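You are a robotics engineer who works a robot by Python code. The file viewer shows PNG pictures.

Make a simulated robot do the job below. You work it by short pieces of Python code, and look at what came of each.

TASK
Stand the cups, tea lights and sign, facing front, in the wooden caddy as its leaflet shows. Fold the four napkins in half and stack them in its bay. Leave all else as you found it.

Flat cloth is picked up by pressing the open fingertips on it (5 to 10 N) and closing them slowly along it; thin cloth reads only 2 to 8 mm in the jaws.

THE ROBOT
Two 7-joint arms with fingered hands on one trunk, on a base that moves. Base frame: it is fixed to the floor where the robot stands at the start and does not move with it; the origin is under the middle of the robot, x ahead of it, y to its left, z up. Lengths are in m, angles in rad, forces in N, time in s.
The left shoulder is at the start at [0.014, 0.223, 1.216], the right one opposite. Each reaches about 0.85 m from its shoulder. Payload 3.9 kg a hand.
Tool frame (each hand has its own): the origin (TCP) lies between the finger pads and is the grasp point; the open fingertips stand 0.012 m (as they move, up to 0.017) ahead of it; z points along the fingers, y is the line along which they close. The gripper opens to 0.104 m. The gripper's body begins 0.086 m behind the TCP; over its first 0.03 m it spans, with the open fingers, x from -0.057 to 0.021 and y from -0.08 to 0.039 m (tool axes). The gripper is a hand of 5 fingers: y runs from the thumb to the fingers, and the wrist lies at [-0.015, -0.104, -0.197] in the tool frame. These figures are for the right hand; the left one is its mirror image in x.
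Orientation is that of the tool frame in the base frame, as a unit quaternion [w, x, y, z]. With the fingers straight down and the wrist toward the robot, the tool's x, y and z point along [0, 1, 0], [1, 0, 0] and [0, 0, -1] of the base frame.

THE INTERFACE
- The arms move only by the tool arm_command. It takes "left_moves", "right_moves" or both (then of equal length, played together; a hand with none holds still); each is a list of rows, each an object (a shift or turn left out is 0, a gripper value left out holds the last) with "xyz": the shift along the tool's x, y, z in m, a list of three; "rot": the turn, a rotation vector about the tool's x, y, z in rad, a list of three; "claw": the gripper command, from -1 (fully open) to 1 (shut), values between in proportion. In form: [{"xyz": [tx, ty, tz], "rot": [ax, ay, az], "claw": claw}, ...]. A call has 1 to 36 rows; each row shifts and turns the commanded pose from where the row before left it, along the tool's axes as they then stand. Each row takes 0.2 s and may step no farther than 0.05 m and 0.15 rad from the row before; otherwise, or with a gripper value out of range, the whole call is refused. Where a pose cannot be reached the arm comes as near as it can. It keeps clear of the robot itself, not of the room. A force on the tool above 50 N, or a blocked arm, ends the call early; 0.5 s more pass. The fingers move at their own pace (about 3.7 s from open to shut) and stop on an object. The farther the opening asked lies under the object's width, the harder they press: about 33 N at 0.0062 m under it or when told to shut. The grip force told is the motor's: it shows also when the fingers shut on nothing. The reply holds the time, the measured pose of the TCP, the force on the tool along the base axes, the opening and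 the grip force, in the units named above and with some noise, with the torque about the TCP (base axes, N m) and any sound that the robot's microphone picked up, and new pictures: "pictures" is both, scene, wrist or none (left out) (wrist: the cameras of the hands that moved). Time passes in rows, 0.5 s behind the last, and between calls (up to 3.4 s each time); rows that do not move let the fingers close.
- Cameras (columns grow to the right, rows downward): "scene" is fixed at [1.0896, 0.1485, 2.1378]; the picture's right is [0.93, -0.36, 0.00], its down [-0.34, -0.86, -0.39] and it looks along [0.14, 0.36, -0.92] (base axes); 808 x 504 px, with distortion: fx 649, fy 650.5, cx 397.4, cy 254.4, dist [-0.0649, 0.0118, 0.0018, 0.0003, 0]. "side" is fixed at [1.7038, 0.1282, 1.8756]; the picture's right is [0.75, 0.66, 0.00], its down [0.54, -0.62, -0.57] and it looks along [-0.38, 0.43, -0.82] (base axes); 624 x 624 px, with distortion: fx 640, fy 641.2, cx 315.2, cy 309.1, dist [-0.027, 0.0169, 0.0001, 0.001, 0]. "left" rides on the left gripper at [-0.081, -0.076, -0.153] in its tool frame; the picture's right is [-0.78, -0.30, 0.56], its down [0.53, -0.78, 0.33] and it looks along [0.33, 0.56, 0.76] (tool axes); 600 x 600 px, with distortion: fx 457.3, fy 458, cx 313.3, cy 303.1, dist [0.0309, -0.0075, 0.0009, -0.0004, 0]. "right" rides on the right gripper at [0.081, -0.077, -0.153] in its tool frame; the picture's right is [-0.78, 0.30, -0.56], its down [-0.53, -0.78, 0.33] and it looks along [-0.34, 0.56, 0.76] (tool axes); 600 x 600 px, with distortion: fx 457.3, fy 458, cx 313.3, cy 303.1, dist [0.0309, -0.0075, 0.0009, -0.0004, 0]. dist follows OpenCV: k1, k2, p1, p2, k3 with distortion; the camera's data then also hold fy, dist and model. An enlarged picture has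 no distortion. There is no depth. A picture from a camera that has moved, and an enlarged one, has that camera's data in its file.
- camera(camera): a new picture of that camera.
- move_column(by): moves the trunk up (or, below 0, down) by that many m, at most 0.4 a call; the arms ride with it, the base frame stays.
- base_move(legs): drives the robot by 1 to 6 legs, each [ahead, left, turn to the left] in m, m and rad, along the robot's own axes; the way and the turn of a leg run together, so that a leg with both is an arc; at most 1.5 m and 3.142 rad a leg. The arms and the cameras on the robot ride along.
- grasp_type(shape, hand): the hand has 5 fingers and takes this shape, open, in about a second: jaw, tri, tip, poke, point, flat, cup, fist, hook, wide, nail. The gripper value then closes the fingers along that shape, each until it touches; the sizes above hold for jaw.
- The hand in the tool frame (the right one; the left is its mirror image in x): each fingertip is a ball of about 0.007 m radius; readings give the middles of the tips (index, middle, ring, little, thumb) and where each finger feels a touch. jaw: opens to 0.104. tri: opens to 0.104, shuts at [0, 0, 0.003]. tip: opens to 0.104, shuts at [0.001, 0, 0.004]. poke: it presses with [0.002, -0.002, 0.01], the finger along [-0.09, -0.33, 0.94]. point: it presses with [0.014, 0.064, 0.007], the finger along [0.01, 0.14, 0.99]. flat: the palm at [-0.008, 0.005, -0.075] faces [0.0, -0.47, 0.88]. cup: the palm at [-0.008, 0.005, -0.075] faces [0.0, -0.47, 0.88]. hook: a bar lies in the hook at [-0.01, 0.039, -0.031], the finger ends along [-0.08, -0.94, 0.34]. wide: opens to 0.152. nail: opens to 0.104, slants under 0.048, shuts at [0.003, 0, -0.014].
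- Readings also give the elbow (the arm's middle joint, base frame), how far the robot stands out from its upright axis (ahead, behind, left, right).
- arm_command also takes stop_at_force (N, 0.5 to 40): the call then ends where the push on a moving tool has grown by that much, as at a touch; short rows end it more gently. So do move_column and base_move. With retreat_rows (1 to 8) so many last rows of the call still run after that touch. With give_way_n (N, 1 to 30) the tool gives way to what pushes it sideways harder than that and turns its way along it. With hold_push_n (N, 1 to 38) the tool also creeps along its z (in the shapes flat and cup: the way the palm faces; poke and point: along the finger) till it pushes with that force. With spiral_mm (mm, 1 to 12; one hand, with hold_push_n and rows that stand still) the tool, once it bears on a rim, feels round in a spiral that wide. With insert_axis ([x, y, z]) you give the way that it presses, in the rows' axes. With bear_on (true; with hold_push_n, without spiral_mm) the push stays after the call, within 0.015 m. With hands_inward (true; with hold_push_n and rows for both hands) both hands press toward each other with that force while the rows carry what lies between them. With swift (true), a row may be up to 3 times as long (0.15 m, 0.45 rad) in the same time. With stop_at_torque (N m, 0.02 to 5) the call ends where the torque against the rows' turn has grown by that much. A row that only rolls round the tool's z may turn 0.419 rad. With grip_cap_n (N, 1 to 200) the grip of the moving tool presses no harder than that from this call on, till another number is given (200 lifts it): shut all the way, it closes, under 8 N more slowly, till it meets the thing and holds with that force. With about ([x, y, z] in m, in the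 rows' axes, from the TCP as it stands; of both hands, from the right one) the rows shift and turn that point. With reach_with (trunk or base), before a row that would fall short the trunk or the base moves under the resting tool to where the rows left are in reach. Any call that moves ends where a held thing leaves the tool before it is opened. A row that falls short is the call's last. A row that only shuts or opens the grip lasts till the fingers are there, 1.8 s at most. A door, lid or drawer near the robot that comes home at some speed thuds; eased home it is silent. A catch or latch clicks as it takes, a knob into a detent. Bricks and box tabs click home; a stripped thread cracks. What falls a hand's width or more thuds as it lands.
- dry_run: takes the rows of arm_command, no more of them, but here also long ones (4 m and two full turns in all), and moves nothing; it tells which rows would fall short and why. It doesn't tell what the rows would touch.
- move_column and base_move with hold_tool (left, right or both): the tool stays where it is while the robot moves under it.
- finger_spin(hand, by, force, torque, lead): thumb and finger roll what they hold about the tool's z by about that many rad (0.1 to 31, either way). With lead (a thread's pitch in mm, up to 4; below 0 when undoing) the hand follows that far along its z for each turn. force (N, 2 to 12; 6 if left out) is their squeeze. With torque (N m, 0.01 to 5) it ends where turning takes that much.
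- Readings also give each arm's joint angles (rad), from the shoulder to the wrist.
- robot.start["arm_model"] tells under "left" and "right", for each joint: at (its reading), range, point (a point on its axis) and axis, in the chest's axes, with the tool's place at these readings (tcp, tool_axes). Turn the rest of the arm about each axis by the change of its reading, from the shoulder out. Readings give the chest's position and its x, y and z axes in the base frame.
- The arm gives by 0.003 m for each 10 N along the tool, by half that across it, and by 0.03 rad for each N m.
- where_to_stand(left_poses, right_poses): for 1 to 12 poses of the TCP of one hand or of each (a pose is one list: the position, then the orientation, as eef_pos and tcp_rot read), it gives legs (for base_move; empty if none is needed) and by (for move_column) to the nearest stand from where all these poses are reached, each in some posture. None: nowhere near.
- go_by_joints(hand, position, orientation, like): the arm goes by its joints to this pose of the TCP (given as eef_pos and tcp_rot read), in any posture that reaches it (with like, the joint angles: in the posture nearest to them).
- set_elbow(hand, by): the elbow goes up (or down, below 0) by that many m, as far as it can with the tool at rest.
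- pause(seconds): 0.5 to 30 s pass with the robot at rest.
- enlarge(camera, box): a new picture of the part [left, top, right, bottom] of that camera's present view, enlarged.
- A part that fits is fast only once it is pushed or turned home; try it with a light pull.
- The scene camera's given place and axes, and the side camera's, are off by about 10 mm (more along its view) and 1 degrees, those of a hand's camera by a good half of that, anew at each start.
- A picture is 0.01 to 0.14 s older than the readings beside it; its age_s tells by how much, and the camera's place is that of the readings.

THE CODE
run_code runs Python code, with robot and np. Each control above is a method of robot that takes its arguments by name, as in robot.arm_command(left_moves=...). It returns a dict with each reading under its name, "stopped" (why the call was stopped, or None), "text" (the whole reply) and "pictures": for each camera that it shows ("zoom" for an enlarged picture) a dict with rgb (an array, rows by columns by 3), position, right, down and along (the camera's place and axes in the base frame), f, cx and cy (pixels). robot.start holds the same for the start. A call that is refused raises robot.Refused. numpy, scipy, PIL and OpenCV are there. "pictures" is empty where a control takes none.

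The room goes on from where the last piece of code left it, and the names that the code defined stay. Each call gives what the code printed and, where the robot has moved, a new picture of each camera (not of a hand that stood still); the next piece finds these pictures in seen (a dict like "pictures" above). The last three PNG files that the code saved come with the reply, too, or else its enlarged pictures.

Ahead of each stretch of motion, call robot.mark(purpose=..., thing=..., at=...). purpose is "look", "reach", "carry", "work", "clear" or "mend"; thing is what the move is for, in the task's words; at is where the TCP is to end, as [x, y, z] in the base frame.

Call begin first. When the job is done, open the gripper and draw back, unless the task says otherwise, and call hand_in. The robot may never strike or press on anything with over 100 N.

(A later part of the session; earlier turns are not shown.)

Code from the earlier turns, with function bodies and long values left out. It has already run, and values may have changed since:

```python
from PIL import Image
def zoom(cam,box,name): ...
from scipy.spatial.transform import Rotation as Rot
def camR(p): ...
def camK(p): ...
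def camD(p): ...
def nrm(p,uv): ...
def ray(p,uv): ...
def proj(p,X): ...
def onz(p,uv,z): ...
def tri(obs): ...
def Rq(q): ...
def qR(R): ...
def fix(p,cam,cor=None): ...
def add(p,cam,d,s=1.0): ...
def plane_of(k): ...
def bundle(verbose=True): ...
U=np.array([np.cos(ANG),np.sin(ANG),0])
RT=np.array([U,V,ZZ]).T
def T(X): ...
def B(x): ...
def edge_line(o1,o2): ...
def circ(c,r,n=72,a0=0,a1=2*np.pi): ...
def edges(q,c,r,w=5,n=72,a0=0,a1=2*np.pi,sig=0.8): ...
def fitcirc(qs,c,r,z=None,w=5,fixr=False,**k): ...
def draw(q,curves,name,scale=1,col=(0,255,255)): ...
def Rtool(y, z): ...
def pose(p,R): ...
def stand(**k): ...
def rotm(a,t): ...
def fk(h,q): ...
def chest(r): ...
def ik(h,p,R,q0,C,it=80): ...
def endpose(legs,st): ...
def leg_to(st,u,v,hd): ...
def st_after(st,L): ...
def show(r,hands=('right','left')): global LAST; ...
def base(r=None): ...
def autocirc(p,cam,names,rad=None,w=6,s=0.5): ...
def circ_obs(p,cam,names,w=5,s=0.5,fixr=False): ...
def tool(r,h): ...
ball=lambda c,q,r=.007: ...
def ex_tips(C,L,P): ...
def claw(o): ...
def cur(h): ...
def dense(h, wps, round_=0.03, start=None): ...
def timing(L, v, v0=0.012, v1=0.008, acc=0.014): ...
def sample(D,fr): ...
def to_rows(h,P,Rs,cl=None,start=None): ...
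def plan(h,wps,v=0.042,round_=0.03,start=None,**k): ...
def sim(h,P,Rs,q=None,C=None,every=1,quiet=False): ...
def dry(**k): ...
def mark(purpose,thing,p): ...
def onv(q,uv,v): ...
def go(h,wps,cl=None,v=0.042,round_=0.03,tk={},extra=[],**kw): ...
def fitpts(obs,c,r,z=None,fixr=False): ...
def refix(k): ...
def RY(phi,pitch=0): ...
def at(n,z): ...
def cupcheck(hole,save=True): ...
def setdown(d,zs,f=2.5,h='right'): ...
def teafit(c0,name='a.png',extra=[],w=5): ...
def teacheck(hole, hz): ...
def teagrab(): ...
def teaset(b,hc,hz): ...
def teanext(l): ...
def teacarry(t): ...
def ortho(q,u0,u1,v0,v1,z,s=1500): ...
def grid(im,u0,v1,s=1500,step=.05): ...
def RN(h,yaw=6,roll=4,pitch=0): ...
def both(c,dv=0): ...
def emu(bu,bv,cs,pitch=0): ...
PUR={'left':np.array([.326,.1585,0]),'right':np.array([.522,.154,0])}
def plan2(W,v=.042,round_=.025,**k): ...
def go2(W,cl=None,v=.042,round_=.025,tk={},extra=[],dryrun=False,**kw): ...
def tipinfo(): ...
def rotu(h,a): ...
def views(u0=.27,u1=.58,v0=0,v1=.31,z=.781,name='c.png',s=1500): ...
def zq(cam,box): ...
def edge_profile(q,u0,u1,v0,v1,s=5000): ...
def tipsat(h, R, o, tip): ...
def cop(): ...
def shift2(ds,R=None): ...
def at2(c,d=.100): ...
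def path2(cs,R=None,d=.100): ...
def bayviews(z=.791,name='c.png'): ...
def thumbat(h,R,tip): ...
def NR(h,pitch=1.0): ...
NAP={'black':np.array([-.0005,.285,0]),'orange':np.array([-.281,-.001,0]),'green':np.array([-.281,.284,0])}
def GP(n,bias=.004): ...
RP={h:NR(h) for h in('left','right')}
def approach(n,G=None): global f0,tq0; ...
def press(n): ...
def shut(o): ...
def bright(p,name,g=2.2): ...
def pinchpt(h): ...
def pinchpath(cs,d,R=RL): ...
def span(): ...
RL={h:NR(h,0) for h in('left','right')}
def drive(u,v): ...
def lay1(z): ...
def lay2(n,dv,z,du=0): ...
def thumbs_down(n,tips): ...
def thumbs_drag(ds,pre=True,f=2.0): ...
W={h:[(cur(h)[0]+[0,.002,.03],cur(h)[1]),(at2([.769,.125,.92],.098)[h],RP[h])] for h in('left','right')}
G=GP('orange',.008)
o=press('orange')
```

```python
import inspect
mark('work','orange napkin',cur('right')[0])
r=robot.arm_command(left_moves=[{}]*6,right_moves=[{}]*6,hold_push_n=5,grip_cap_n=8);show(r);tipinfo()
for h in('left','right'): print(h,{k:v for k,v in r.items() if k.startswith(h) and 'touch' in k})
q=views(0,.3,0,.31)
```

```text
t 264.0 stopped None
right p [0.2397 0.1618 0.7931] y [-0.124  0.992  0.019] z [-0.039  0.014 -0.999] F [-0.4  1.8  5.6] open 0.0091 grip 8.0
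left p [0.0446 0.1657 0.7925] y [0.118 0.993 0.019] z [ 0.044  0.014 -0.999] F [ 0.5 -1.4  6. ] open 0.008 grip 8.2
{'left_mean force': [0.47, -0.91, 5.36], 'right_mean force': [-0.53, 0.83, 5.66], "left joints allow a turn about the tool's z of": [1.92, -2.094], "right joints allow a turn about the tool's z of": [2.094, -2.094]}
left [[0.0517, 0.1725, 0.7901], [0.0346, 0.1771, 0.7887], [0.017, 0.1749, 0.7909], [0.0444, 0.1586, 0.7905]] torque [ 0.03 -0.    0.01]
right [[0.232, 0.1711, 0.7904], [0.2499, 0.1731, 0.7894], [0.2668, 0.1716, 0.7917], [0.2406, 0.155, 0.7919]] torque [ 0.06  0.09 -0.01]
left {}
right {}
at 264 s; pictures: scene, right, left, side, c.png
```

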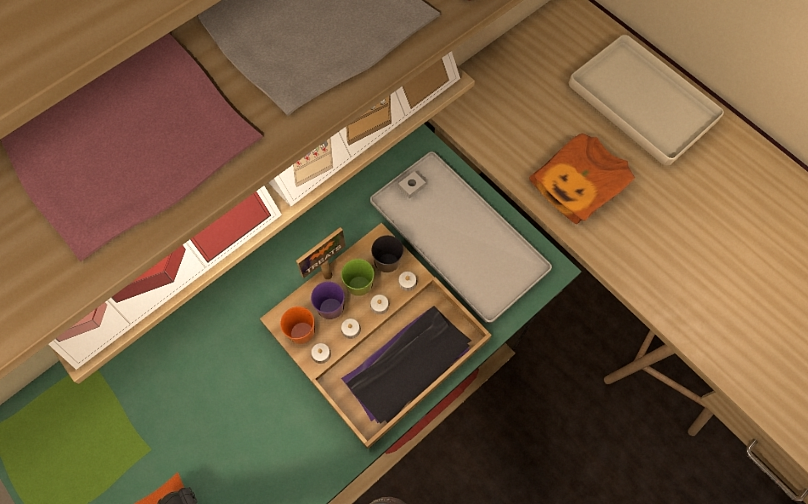

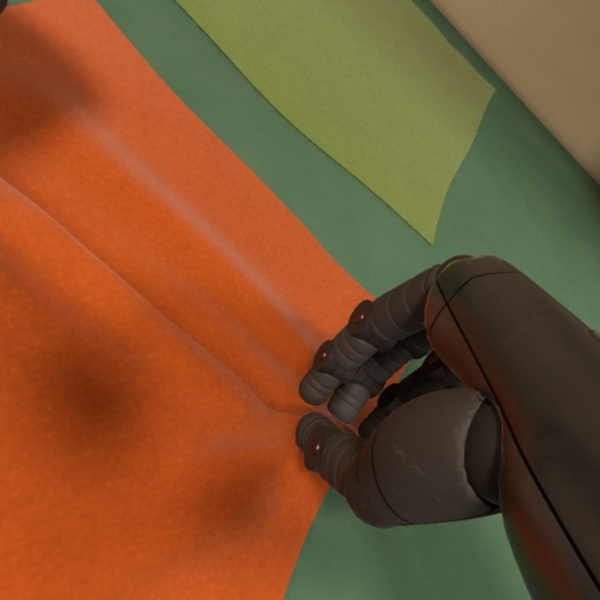

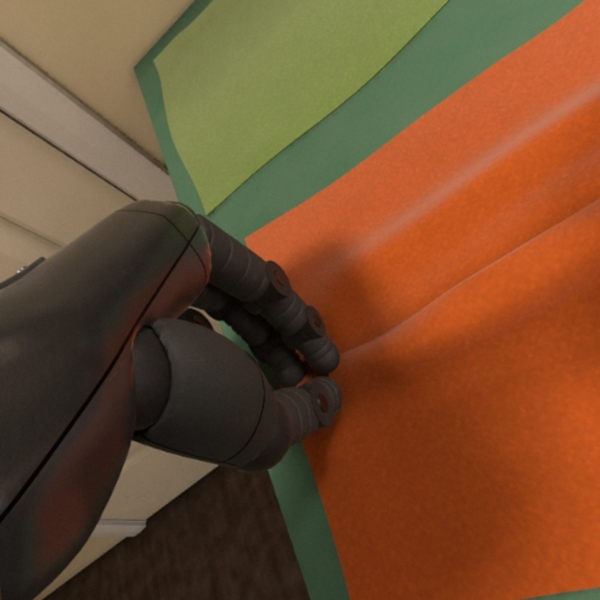

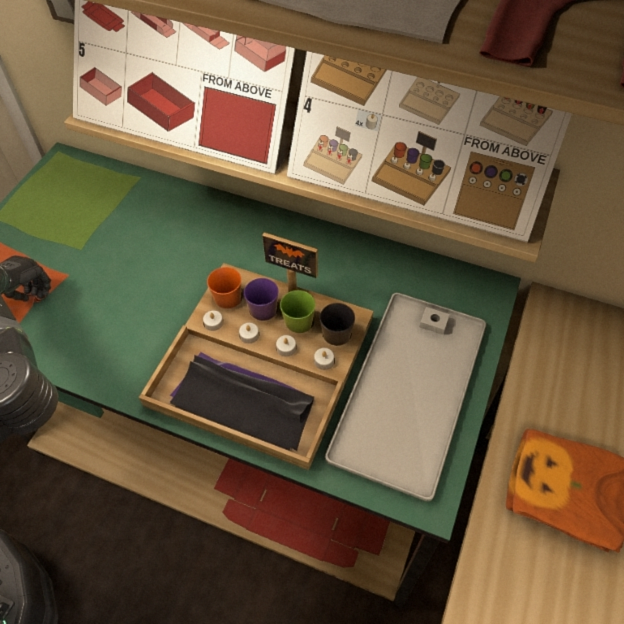

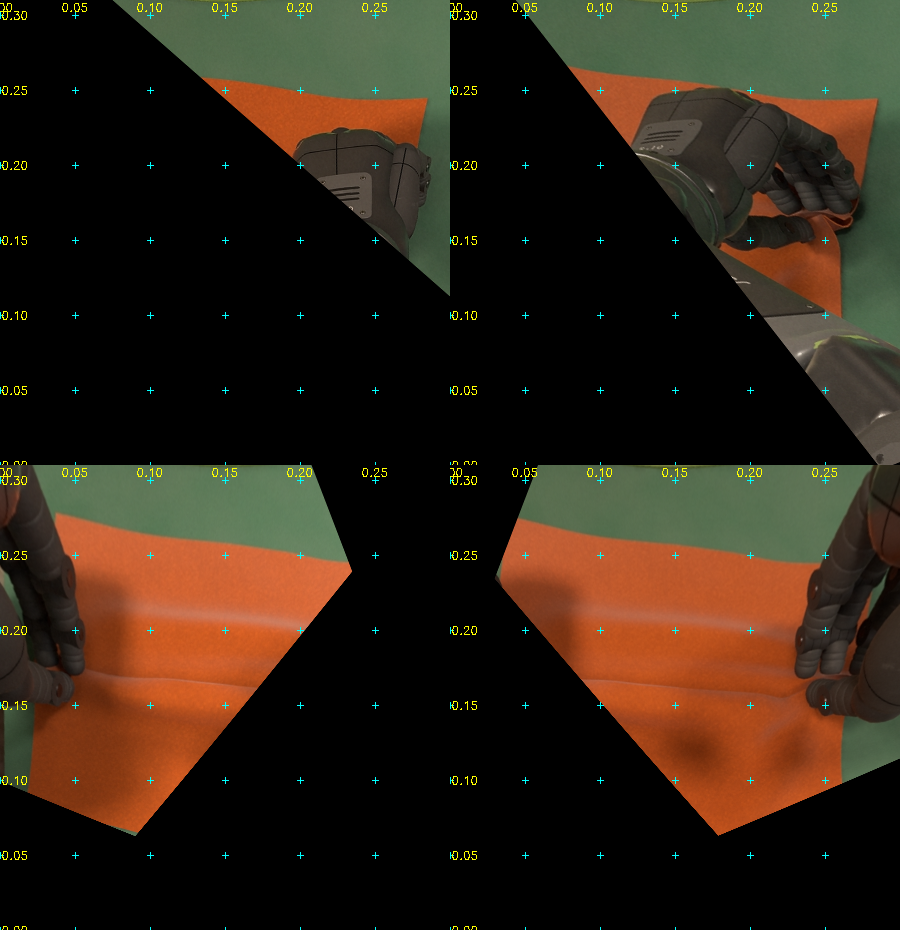

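```python
p=zoom('right',[240,330,420,510],'a.png');bright(p,'a.png',1.8)
p=zoom('left',[230,290,410,470],'b.png');bright(p,'b.png',1.8)
p=zoom('side',[0,235,110,345],'c.png');bright(p,'c.png',1.8)
print(span(),RL,RP)
```

```text
(array([0.1422, 0.1643, 0.7907]), np.float64(0.09413520395704865)) {'left': array([[-0.9763, -0.2133,  0.0375],
       [-0.2131,  0.977 ,  0.0082],
       [-0.0384,  0.    , -0.9993]]), 'right': array([[-0.8957, -0.4433, -0.0344],
       [-0.443 ,  0.8964, -0.017 ],
       [ 0.0384, -0.    , -0.9993]])} {'left': array([[-0.9763, -0.2139,  0.0338],
       [-0.2131,  0.9767,  0.0252],
       [-0.0384,  0.0174, -0.9991]]), 'right': array([[-0.8957, -0.4426, -0.0421],
       [-0.443 ,  0.8965, -0.0014],
       [ 0.0384,  0.0174, -0.9991]])}
at 264 s; pictures: a.png, b.png, c.png
```

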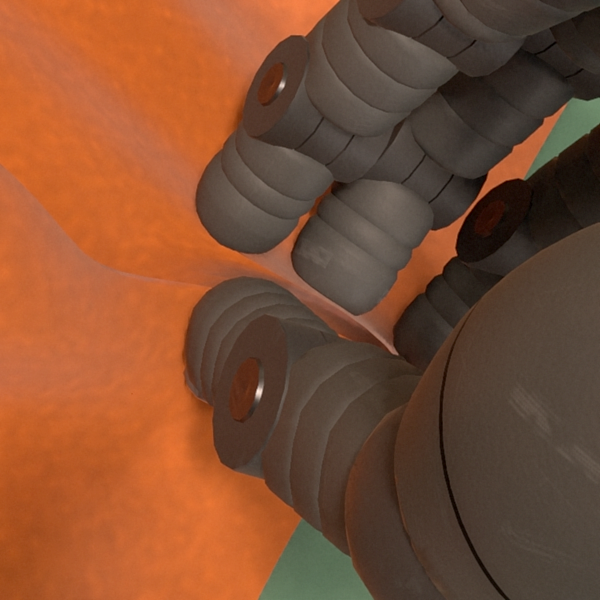

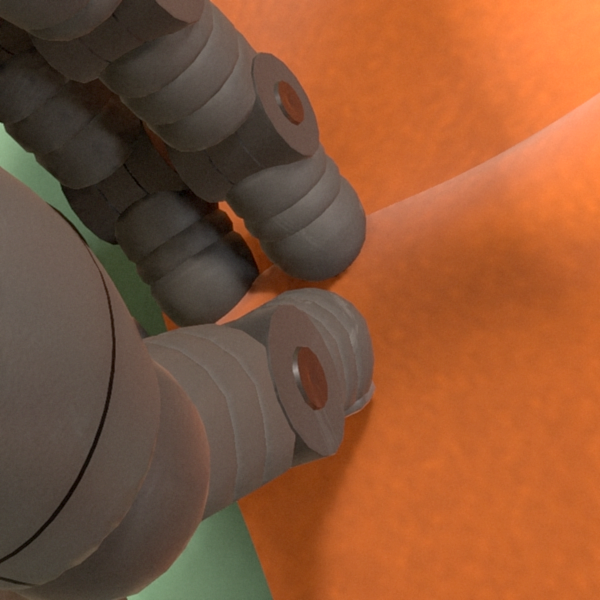

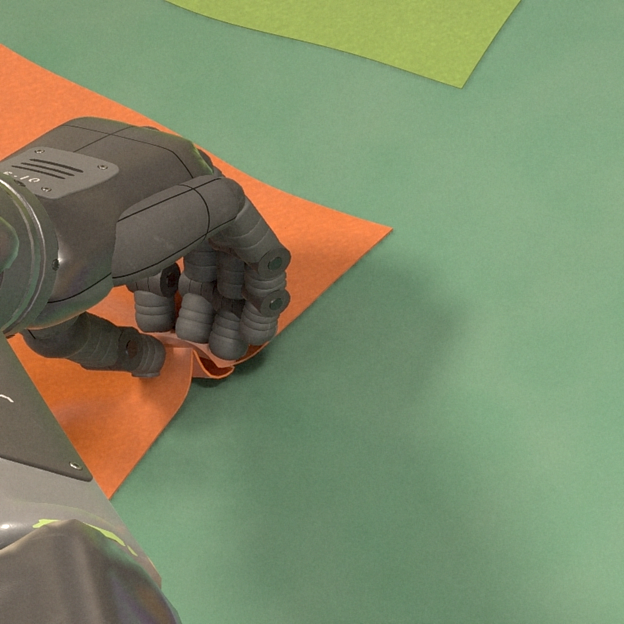

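```python
c0,dd=span(); dd+=.0025
mark('carry','orange napkin',[.143+dd,c0[1]-.005,.84])
W=pinchpath([[.143,c0[1],.81],[.143,c0[1]-.008,.84]],dd)
t=go2(W,dryrun=True,v=.012);assert t==['every row is in reach']
r=go2(W,v=.012,round_=.01,tk=dict(v0=.003,v1=.006,acc=.004),grip_cap_n=10);tipinfo()
p=zoom('side',[0,200,150,350],'c.png');bright(p,'c.png',1.8)
```

```text
5 ['every row is in reach']
t 265.5 stopped stopped in row 5 (left hand): the held thing left the tool; the commanded pose is now the measured one
right p [0.2433 0.1565 0.8274] y [-0.125  0.992 -0.005] z [-0.056 -0.012 -0.998] F [ 0.  -0.2 -0.3] open 0.0053 grip 10.4
left p [0.0426 0.1589 0.8275] y [ 0.126  0.992 -0.005] z [ 0.047 -0.011 -0.999] F [ 0.3 -0.9  0.5] open 0.0 grip 1.5
{"left joints allow a turn about the tool's z of": [2.094, -2.094], "right joints allow a turn about the tool's z of": [2.094, -2.094], 'stopped in row 5 (left hand)': 'the held thing left the tool; the commanded pose is now the measured one'}
left [[0.05, 0.1646, 0.824], [0.0321, 0.1652, 0.8231], [0.0145, 0.1628, 0.8262], [0.0423, 0.1521, 0.8249]] torque [0.09 0.07 0.04]
right [[0.2355, 0.1631, 0.8235], [0.2535, 0.1646, 0.8243], [0.2702, 0.1649, 0.8256], [0.2426, 0.1532, 0.828]] torque [ 0.04  0.03 -0.02]
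at 266 s; pictures: scene, right, left, side, c.png
```

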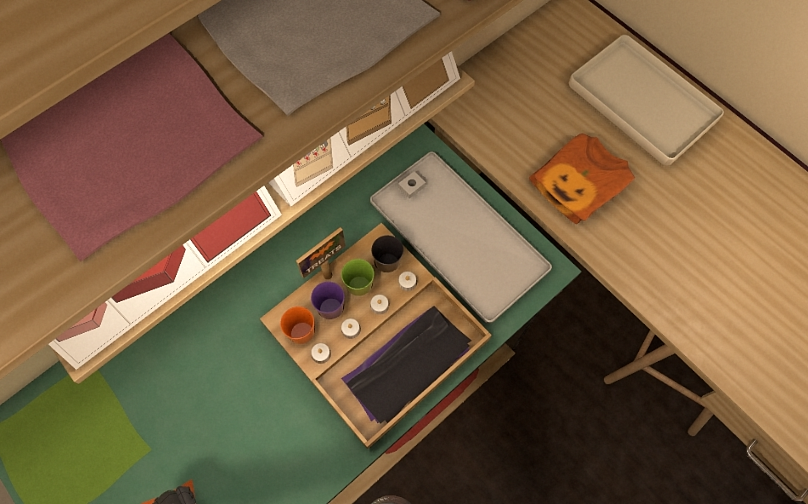

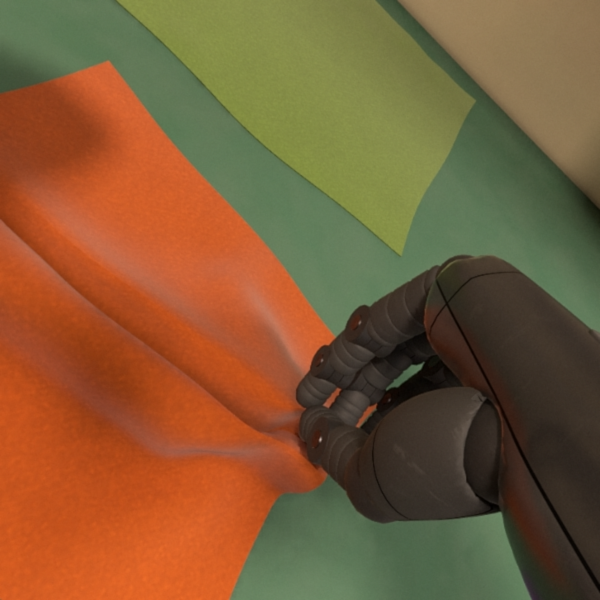

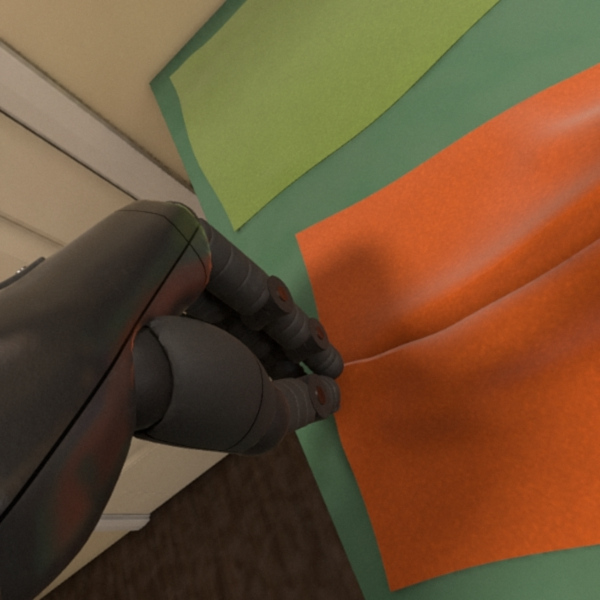

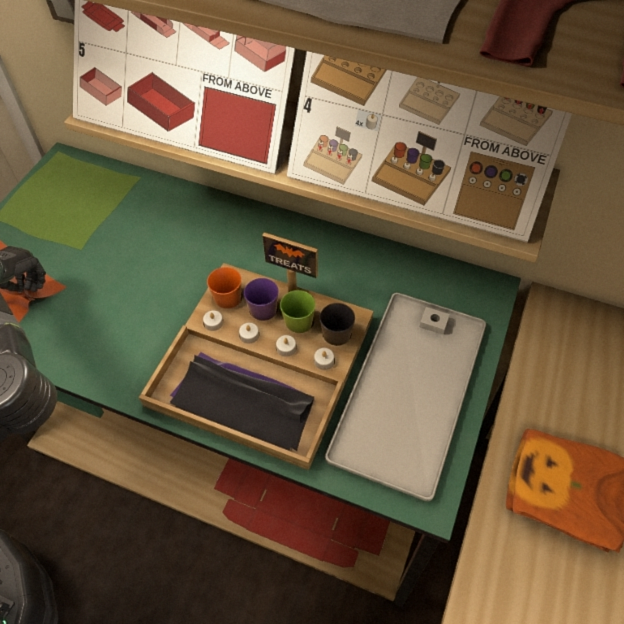

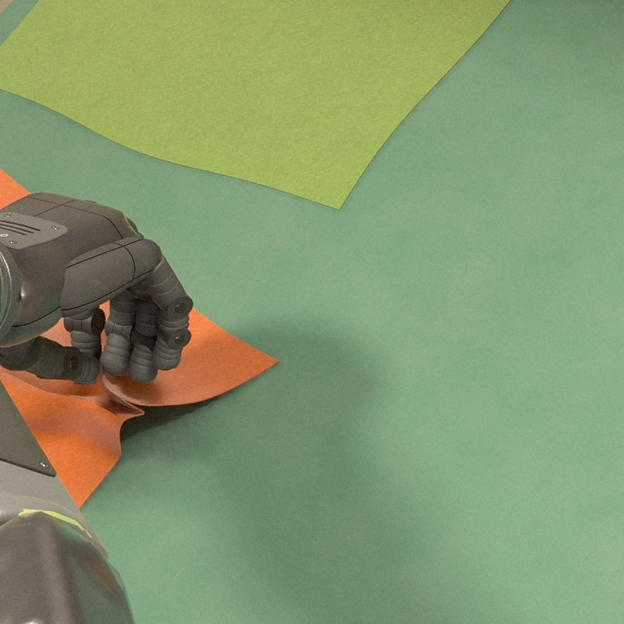

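```python
q=views(0,.3,0,.31)
p=zoom('right',[200,300,420,520],'a.png');bright(p,'a.png',1.8)
p=zoom('left',[230,260,450,480],'b.png');bright(p,'b.png',1.8)
print(PUR,NAP)
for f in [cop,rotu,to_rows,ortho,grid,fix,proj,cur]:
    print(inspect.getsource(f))
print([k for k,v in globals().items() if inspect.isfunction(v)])
```

```text
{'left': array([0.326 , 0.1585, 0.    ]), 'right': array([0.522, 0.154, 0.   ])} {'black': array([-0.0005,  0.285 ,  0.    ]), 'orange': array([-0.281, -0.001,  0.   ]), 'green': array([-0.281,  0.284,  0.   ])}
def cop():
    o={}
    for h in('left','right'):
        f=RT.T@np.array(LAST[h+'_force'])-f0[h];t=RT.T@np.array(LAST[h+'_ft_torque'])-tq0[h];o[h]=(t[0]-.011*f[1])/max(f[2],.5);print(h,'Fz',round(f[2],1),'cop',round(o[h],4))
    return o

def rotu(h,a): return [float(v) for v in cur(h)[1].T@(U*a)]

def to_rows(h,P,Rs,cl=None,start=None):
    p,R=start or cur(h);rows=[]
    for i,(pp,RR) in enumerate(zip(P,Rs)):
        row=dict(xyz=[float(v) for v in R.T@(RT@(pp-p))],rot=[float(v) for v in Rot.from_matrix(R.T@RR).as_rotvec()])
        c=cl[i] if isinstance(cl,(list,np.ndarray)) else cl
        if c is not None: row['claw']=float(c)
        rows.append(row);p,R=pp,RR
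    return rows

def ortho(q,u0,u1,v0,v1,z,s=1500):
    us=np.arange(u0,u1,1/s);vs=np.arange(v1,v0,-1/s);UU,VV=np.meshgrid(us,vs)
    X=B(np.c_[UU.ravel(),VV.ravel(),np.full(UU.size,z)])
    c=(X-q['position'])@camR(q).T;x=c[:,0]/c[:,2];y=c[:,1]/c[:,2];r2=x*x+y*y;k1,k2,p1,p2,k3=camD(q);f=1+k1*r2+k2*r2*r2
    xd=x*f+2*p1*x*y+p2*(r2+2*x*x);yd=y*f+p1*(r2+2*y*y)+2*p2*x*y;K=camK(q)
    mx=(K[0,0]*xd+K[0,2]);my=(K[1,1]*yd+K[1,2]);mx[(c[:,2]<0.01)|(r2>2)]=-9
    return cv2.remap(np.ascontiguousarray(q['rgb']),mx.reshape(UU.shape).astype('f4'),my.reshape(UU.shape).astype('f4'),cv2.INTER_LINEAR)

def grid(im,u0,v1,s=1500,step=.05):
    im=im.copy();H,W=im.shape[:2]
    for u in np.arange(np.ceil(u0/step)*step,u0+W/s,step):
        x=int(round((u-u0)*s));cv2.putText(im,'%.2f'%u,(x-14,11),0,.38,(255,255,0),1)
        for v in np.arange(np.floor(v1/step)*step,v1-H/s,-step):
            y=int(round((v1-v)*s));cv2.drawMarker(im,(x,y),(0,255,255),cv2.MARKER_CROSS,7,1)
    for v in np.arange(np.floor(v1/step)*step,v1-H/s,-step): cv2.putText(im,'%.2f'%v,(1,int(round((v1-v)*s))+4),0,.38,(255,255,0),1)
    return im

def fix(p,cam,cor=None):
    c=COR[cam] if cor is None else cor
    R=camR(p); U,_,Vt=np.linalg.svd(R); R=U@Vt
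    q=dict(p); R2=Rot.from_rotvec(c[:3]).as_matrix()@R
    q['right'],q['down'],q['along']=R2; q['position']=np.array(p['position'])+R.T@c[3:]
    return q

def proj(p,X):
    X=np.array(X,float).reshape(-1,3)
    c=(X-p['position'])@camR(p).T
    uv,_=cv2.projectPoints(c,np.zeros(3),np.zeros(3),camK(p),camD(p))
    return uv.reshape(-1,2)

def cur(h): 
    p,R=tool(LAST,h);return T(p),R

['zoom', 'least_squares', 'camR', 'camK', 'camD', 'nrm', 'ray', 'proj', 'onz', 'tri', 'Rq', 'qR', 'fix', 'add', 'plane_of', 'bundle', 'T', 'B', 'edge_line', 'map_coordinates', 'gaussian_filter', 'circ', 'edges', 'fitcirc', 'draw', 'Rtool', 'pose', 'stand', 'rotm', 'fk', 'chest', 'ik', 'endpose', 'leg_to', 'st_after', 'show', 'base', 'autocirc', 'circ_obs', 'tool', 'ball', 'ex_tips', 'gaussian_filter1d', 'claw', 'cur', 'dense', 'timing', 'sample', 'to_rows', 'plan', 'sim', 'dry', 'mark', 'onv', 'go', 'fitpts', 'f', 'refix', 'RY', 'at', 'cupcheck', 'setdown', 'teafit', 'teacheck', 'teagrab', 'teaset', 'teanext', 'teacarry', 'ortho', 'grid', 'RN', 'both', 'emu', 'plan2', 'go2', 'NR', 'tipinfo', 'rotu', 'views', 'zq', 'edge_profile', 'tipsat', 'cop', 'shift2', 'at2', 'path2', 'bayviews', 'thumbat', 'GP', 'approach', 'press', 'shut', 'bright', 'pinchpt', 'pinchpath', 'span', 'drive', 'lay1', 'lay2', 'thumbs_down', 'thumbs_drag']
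at 266 s; pictures: c.png, a.png, b.png
```

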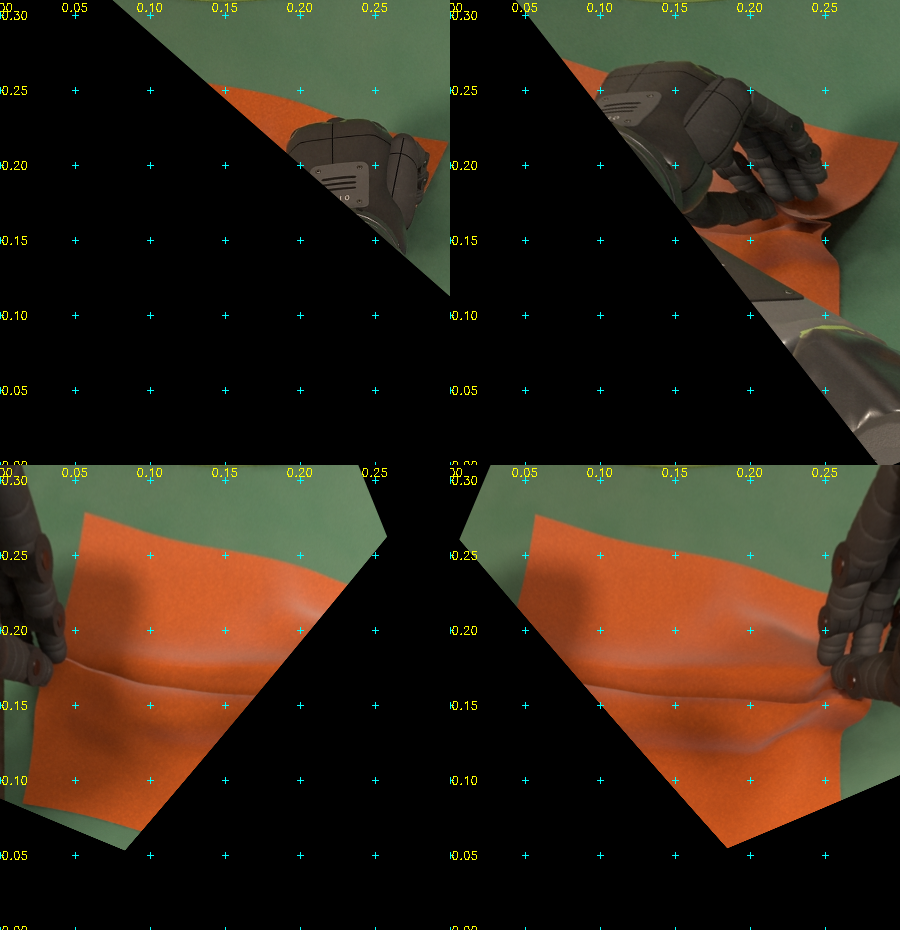

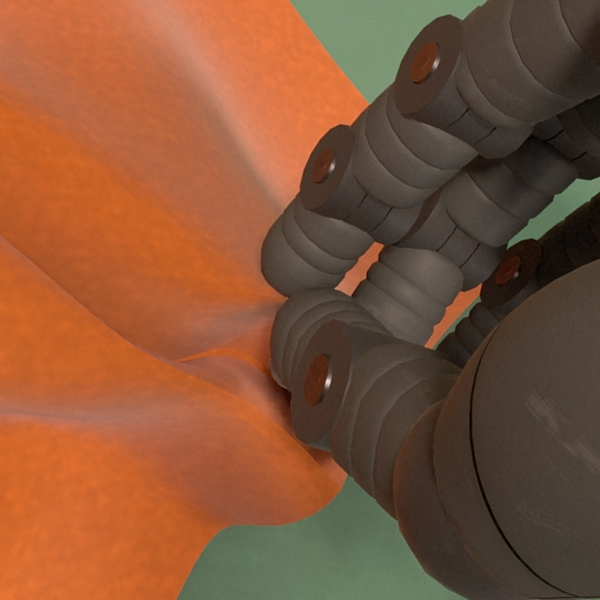

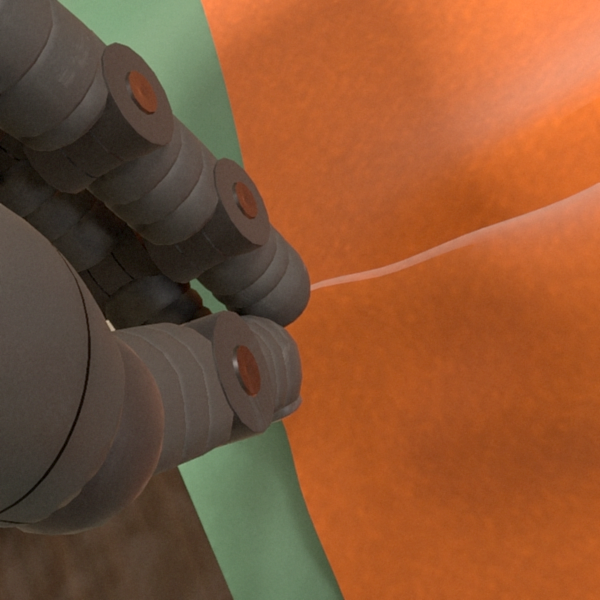

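```python
for c,qq in zip(('scene','side','left','right'),q): print(c,T(qq['position']))
qs=zoom('side',[0,250,84,334],'a.png');bright(qs,'a.png',1.8);qs=fix(qs,'side')
qc=zoom('scene',[110,440,220,504],'b.png');bright(qc,'b.png',1.8);qc=fix(qc,'scene')
im=np.hstack([grid(ortho(qq,-.02,.32,0,.33,.781,2000),-.02,.33,2000) for qq in q[2:]]);Image.fromarray(im).save('c.png')
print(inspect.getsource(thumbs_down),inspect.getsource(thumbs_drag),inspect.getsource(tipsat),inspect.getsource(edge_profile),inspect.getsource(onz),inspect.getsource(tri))
```

```text
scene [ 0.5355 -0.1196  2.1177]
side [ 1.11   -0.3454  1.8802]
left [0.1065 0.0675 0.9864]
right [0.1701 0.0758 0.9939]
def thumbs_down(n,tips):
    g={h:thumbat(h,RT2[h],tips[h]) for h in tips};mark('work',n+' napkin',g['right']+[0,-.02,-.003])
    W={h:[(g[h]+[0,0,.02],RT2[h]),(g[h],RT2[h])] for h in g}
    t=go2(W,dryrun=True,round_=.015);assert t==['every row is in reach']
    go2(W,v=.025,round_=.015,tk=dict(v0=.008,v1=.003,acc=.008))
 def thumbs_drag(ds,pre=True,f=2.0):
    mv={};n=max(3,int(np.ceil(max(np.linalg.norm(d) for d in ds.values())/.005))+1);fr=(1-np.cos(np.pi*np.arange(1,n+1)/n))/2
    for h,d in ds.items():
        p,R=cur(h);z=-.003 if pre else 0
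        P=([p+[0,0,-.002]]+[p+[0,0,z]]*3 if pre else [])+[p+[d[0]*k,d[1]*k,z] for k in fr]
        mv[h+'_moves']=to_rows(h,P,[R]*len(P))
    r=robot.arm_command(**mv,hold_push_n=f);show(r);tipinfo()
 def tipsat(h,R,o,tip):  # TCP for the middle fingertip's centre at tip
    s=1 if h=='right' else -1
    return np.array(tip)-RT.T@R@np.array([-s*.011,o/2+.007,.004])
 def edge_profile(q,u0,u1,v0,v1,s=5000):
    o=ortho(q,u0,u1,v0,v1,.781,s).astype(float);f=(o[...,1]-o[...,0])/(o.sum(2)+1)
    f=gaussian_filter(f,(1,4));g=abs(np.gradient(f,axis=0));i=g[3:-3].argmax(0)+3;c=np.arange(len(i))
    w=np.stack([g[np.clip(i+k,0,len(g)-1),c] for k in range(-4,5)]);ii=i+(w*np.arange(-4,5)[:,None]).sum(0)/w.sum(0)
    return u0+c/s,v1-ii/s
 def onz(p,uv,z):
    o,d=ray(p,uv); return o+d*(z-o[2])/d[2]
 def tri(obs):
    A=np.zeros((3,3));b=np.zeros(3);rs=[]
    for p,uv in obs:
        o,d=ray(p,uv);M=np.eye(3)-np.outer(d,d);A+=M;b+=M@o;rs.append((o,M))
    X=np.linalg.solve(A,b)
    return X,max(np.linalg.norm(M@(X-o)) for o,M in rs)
at 266 s; pictures: a.png, b.png, c.png
```

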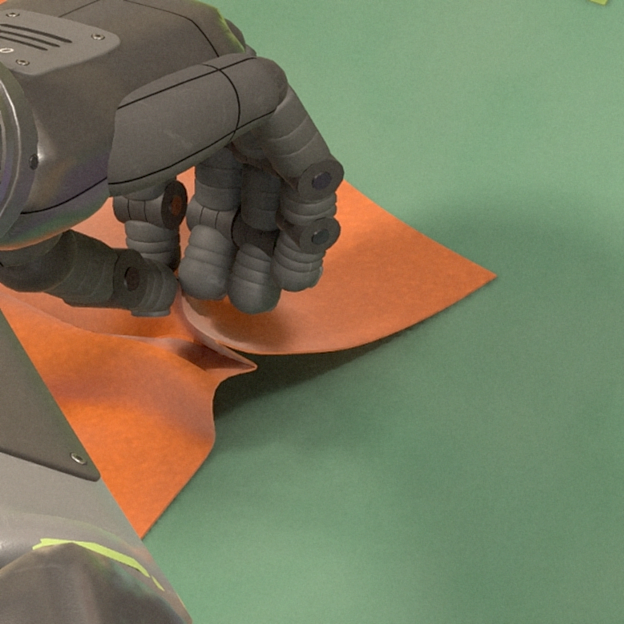

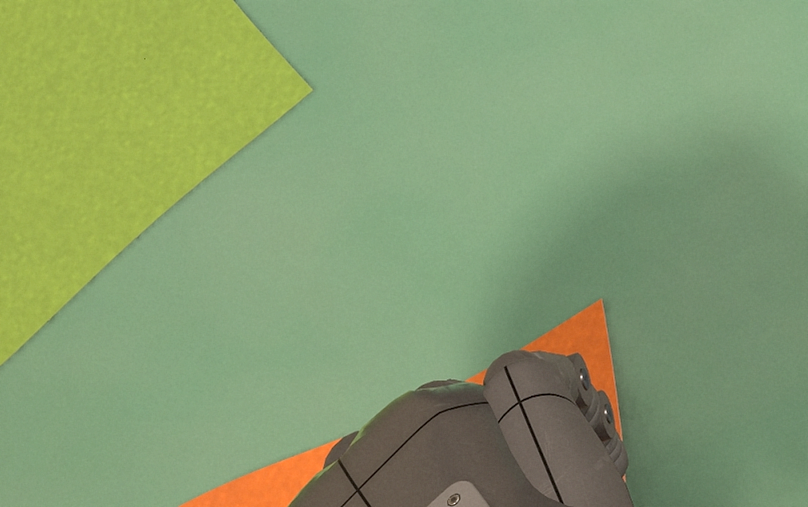

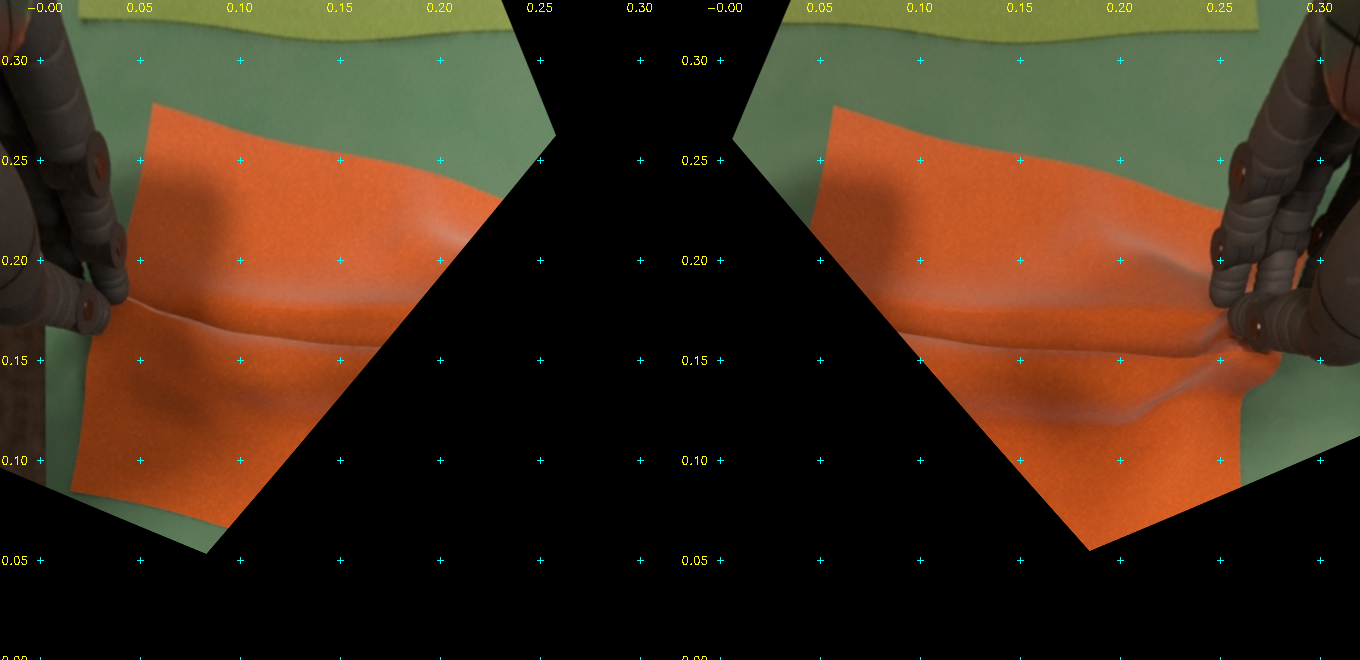

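```python
def go3(W,cl,v=.02,round_=.01,tk=dict(v0=.004,v1=.003,acc=.005),extra=[],**kw):
    S=plan2(W,v,round_,**tk);mv={h+'_moves':to_rows(h,*S[h],cl.get(h))+extra for h in S}
    t=[l[:300] for l in robot.dry_run(**mv)['text'].split('\n') if 'fingertips' not in l];assert t==['every row is in reach'],t
    print(len(list(mv.values())[0]),'rows')
    r=robot.arm_command(**mv,**kw);show(r);return r
mark('mend','orange napkin',[.243,.195,.799])
W={'right':[(np.array([.243,.183,.815]),RP['right']),(np.array([.243,.195,.799]),RP['right'])],
   'left':[(np.array([.058,.167,.824]),RP['left']),(np.array([.062,.168,.812]),RP['left'])]}
r=go3(W,{'left':claw(.05)},v=.008);tipinfo()
q=views(0,.32,0,.33)
qs=zoom('side',[0,240,94,334],'a.png');bright(qs,'a.png',1.8)
```

```text
8 rows
t 267.7 stopped None
right p [0.2435 0.1957 0.7984] y [-0.125  0.992  0.016] z [-0.037  0.012 -0.999] F [ 0.3 -0.2  0.3] open 0.0053 grip 9.9
left p [0.0621 0.1683 0.812 ] y [0.116 0.993 0.018] z [ 0.042  0.013 -0.999] F [ 0.1 -0.7  0.6] open 0.049 grip 0.1
{"left joints allow a turn about the tool's z of": [1.92, -2.094], "right joints allow a turn about the tool's z of": [1.745, -1.571]}
left [[0.0714, 0.1987, 0.8094], [0.0556, 0.2008, 0.8082], [0.0381, 0.2042, 0.8118], [0.0588, 0.136, 0.8082]] torque [0.04 0.04 0.02]
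right [[0.2357, 0.2023, 0.7946], [0.2537, 0.2038, 0.7957], [0.2704, 0.204, 0.7973], [0.2428, 0.1924, 0.7989]] torque [0.04 0.06 0.  ]
at 268 s; pictures: scene, right, left, side, c.png, a.png
```

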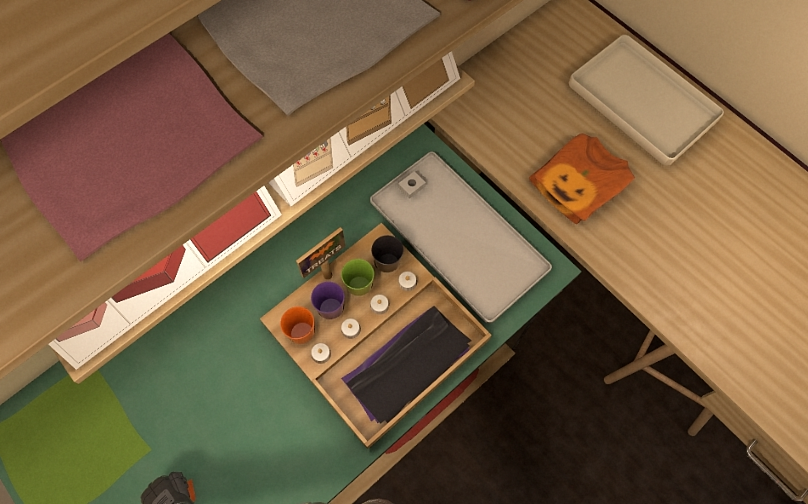

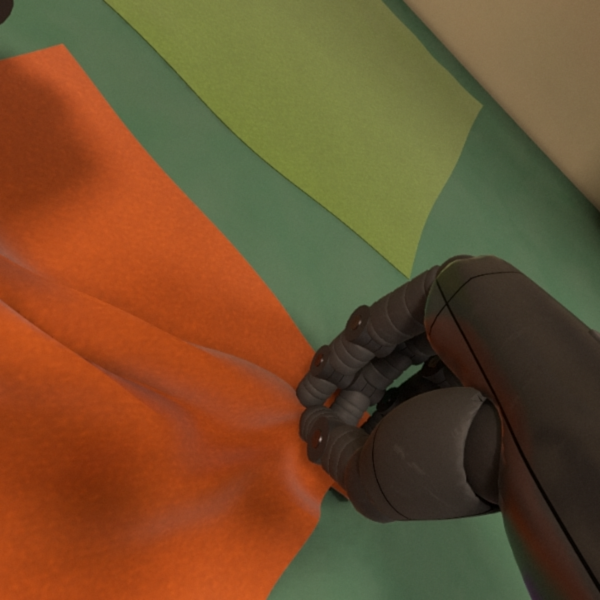

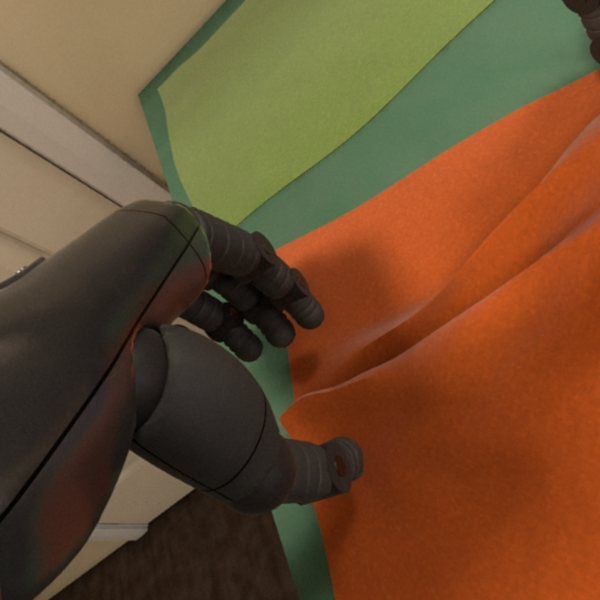

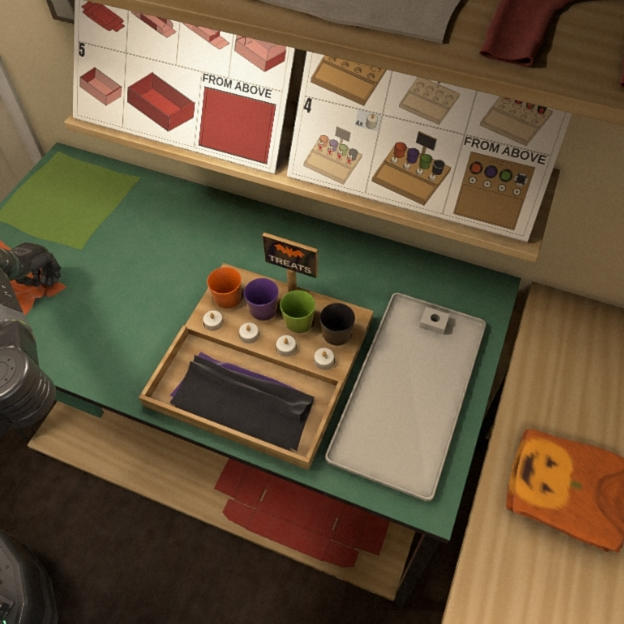

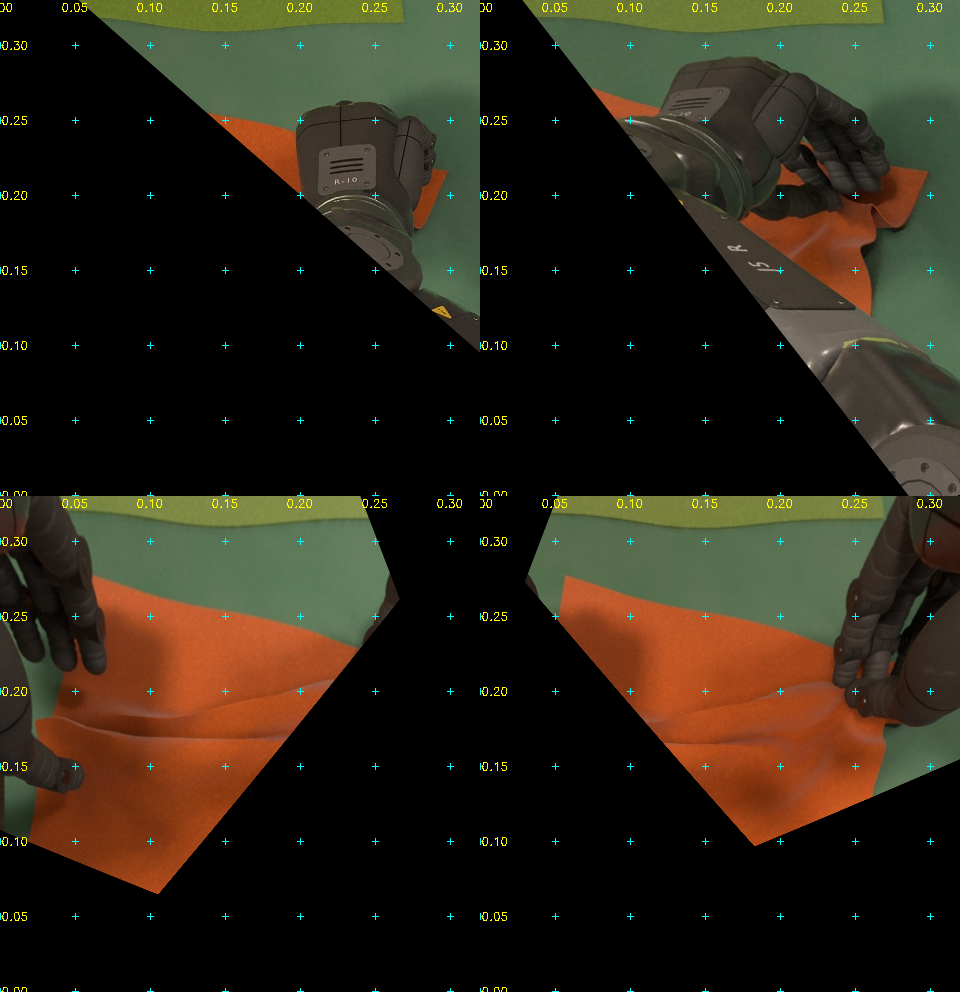

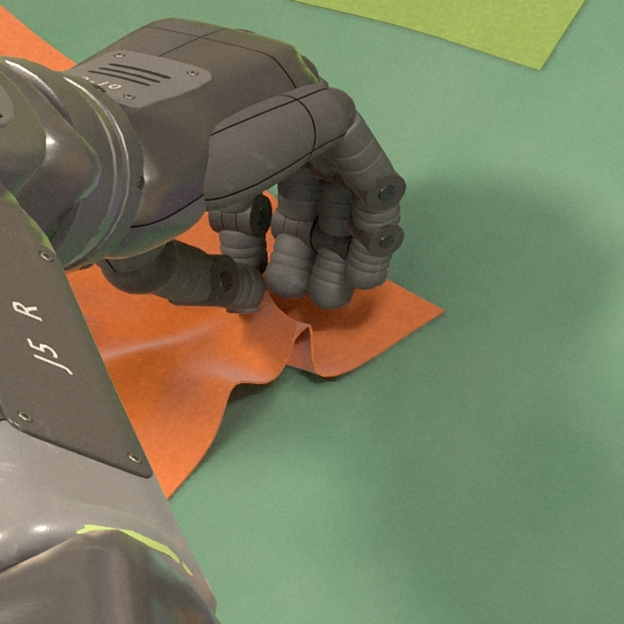

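```python
U_=RT@np.array([1.,0,0])
Rt=Rot.from_rotvec(U_*-.15).as_matrix()@RP['right']
g=tipsat('right',Rt,.056,[.252,.208,.7925]);print(g,U,U_)
mark('mend','orange napkin',g)
p0=cur('right')[0];n=11;k=np.minimum(1,np.arange(1,n+1)/10)
sl=Rot.from_matrix(cur('right')[1].T@Rt).as_rotvec()
Pr=[p0+(g-p0)*a+[0,0,.003*np.sin(np.pi*a)] for a in k];Rr=[cur('right')[1]@Rot.from_rotvec(sl*a).as_matrix() for a in k]
pl=cur('left')[0];gl=np.array([.063,.172,.7955]);kk=(1-np.cos(np.pi*k))/2
Pl=[pl+(gl-pl)*a for a in kk]
mv=dict(right_moves=to_rows('right',Pr,Rr,claw(.056)),left_moves=to_rows('left',Pl,[RP['left']]*n))
t=[l[:300] for l in robot.dry_run(**mv)['text'].split('\n') if 'fingertips' not in l];assert t==['every row is in reach'],t
r=robot.arm_command(**mv);show(r);tipinfo()
q=views(0,.32,0,.33)
qs=zoom('side',[0,240,94,334],'a.png');bright(qs,'a.png',1.8)
```

```text
[0.2455 0.1728 0.8017] [0.9437 0.3308 0.    ] [0.9437 0.3308 0.    ]
t 270.2 stopped None
right p [0.2455 0.1722 0.8021] y [-0.118  0.984 -0.132] z [-0.041 -0.138 -0.99 ] F [ 0.3 -0.4  0. ] open 0.0551 grip 0.0
left p [0.0634 0.1723 0.7949] y [0.126 0.992 0.018] z [ 0.042  0.013 -0.999] F [ 0.3 -0.2  0.8] open 0.049 grip 0.0
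{"left joints allow a turn about the tool's z of": [1.92, -1.92], "right joints allow a turn about the tool's z of": [1.745, -1.571]}
left [[0.073, 0.2026, 0.7923], [0.0572, 0.2048, 0.7911], [0.0398, 0.2084, 0.7947], [0.0597, 0.14, 0.7911]] torque [-0.03  0.07  0.01]
right [[0.2352, 0.2055, 0.7937], [0.2518, 0.2074, 0.7926], [0.269, 0.2107, 0.7957], [0.2497, 0.1368, 0.8037]] torque [ 0.05  0.06 -0.01]
at 270 s; pictures: scene, right, left, side, c.png, a.png
```

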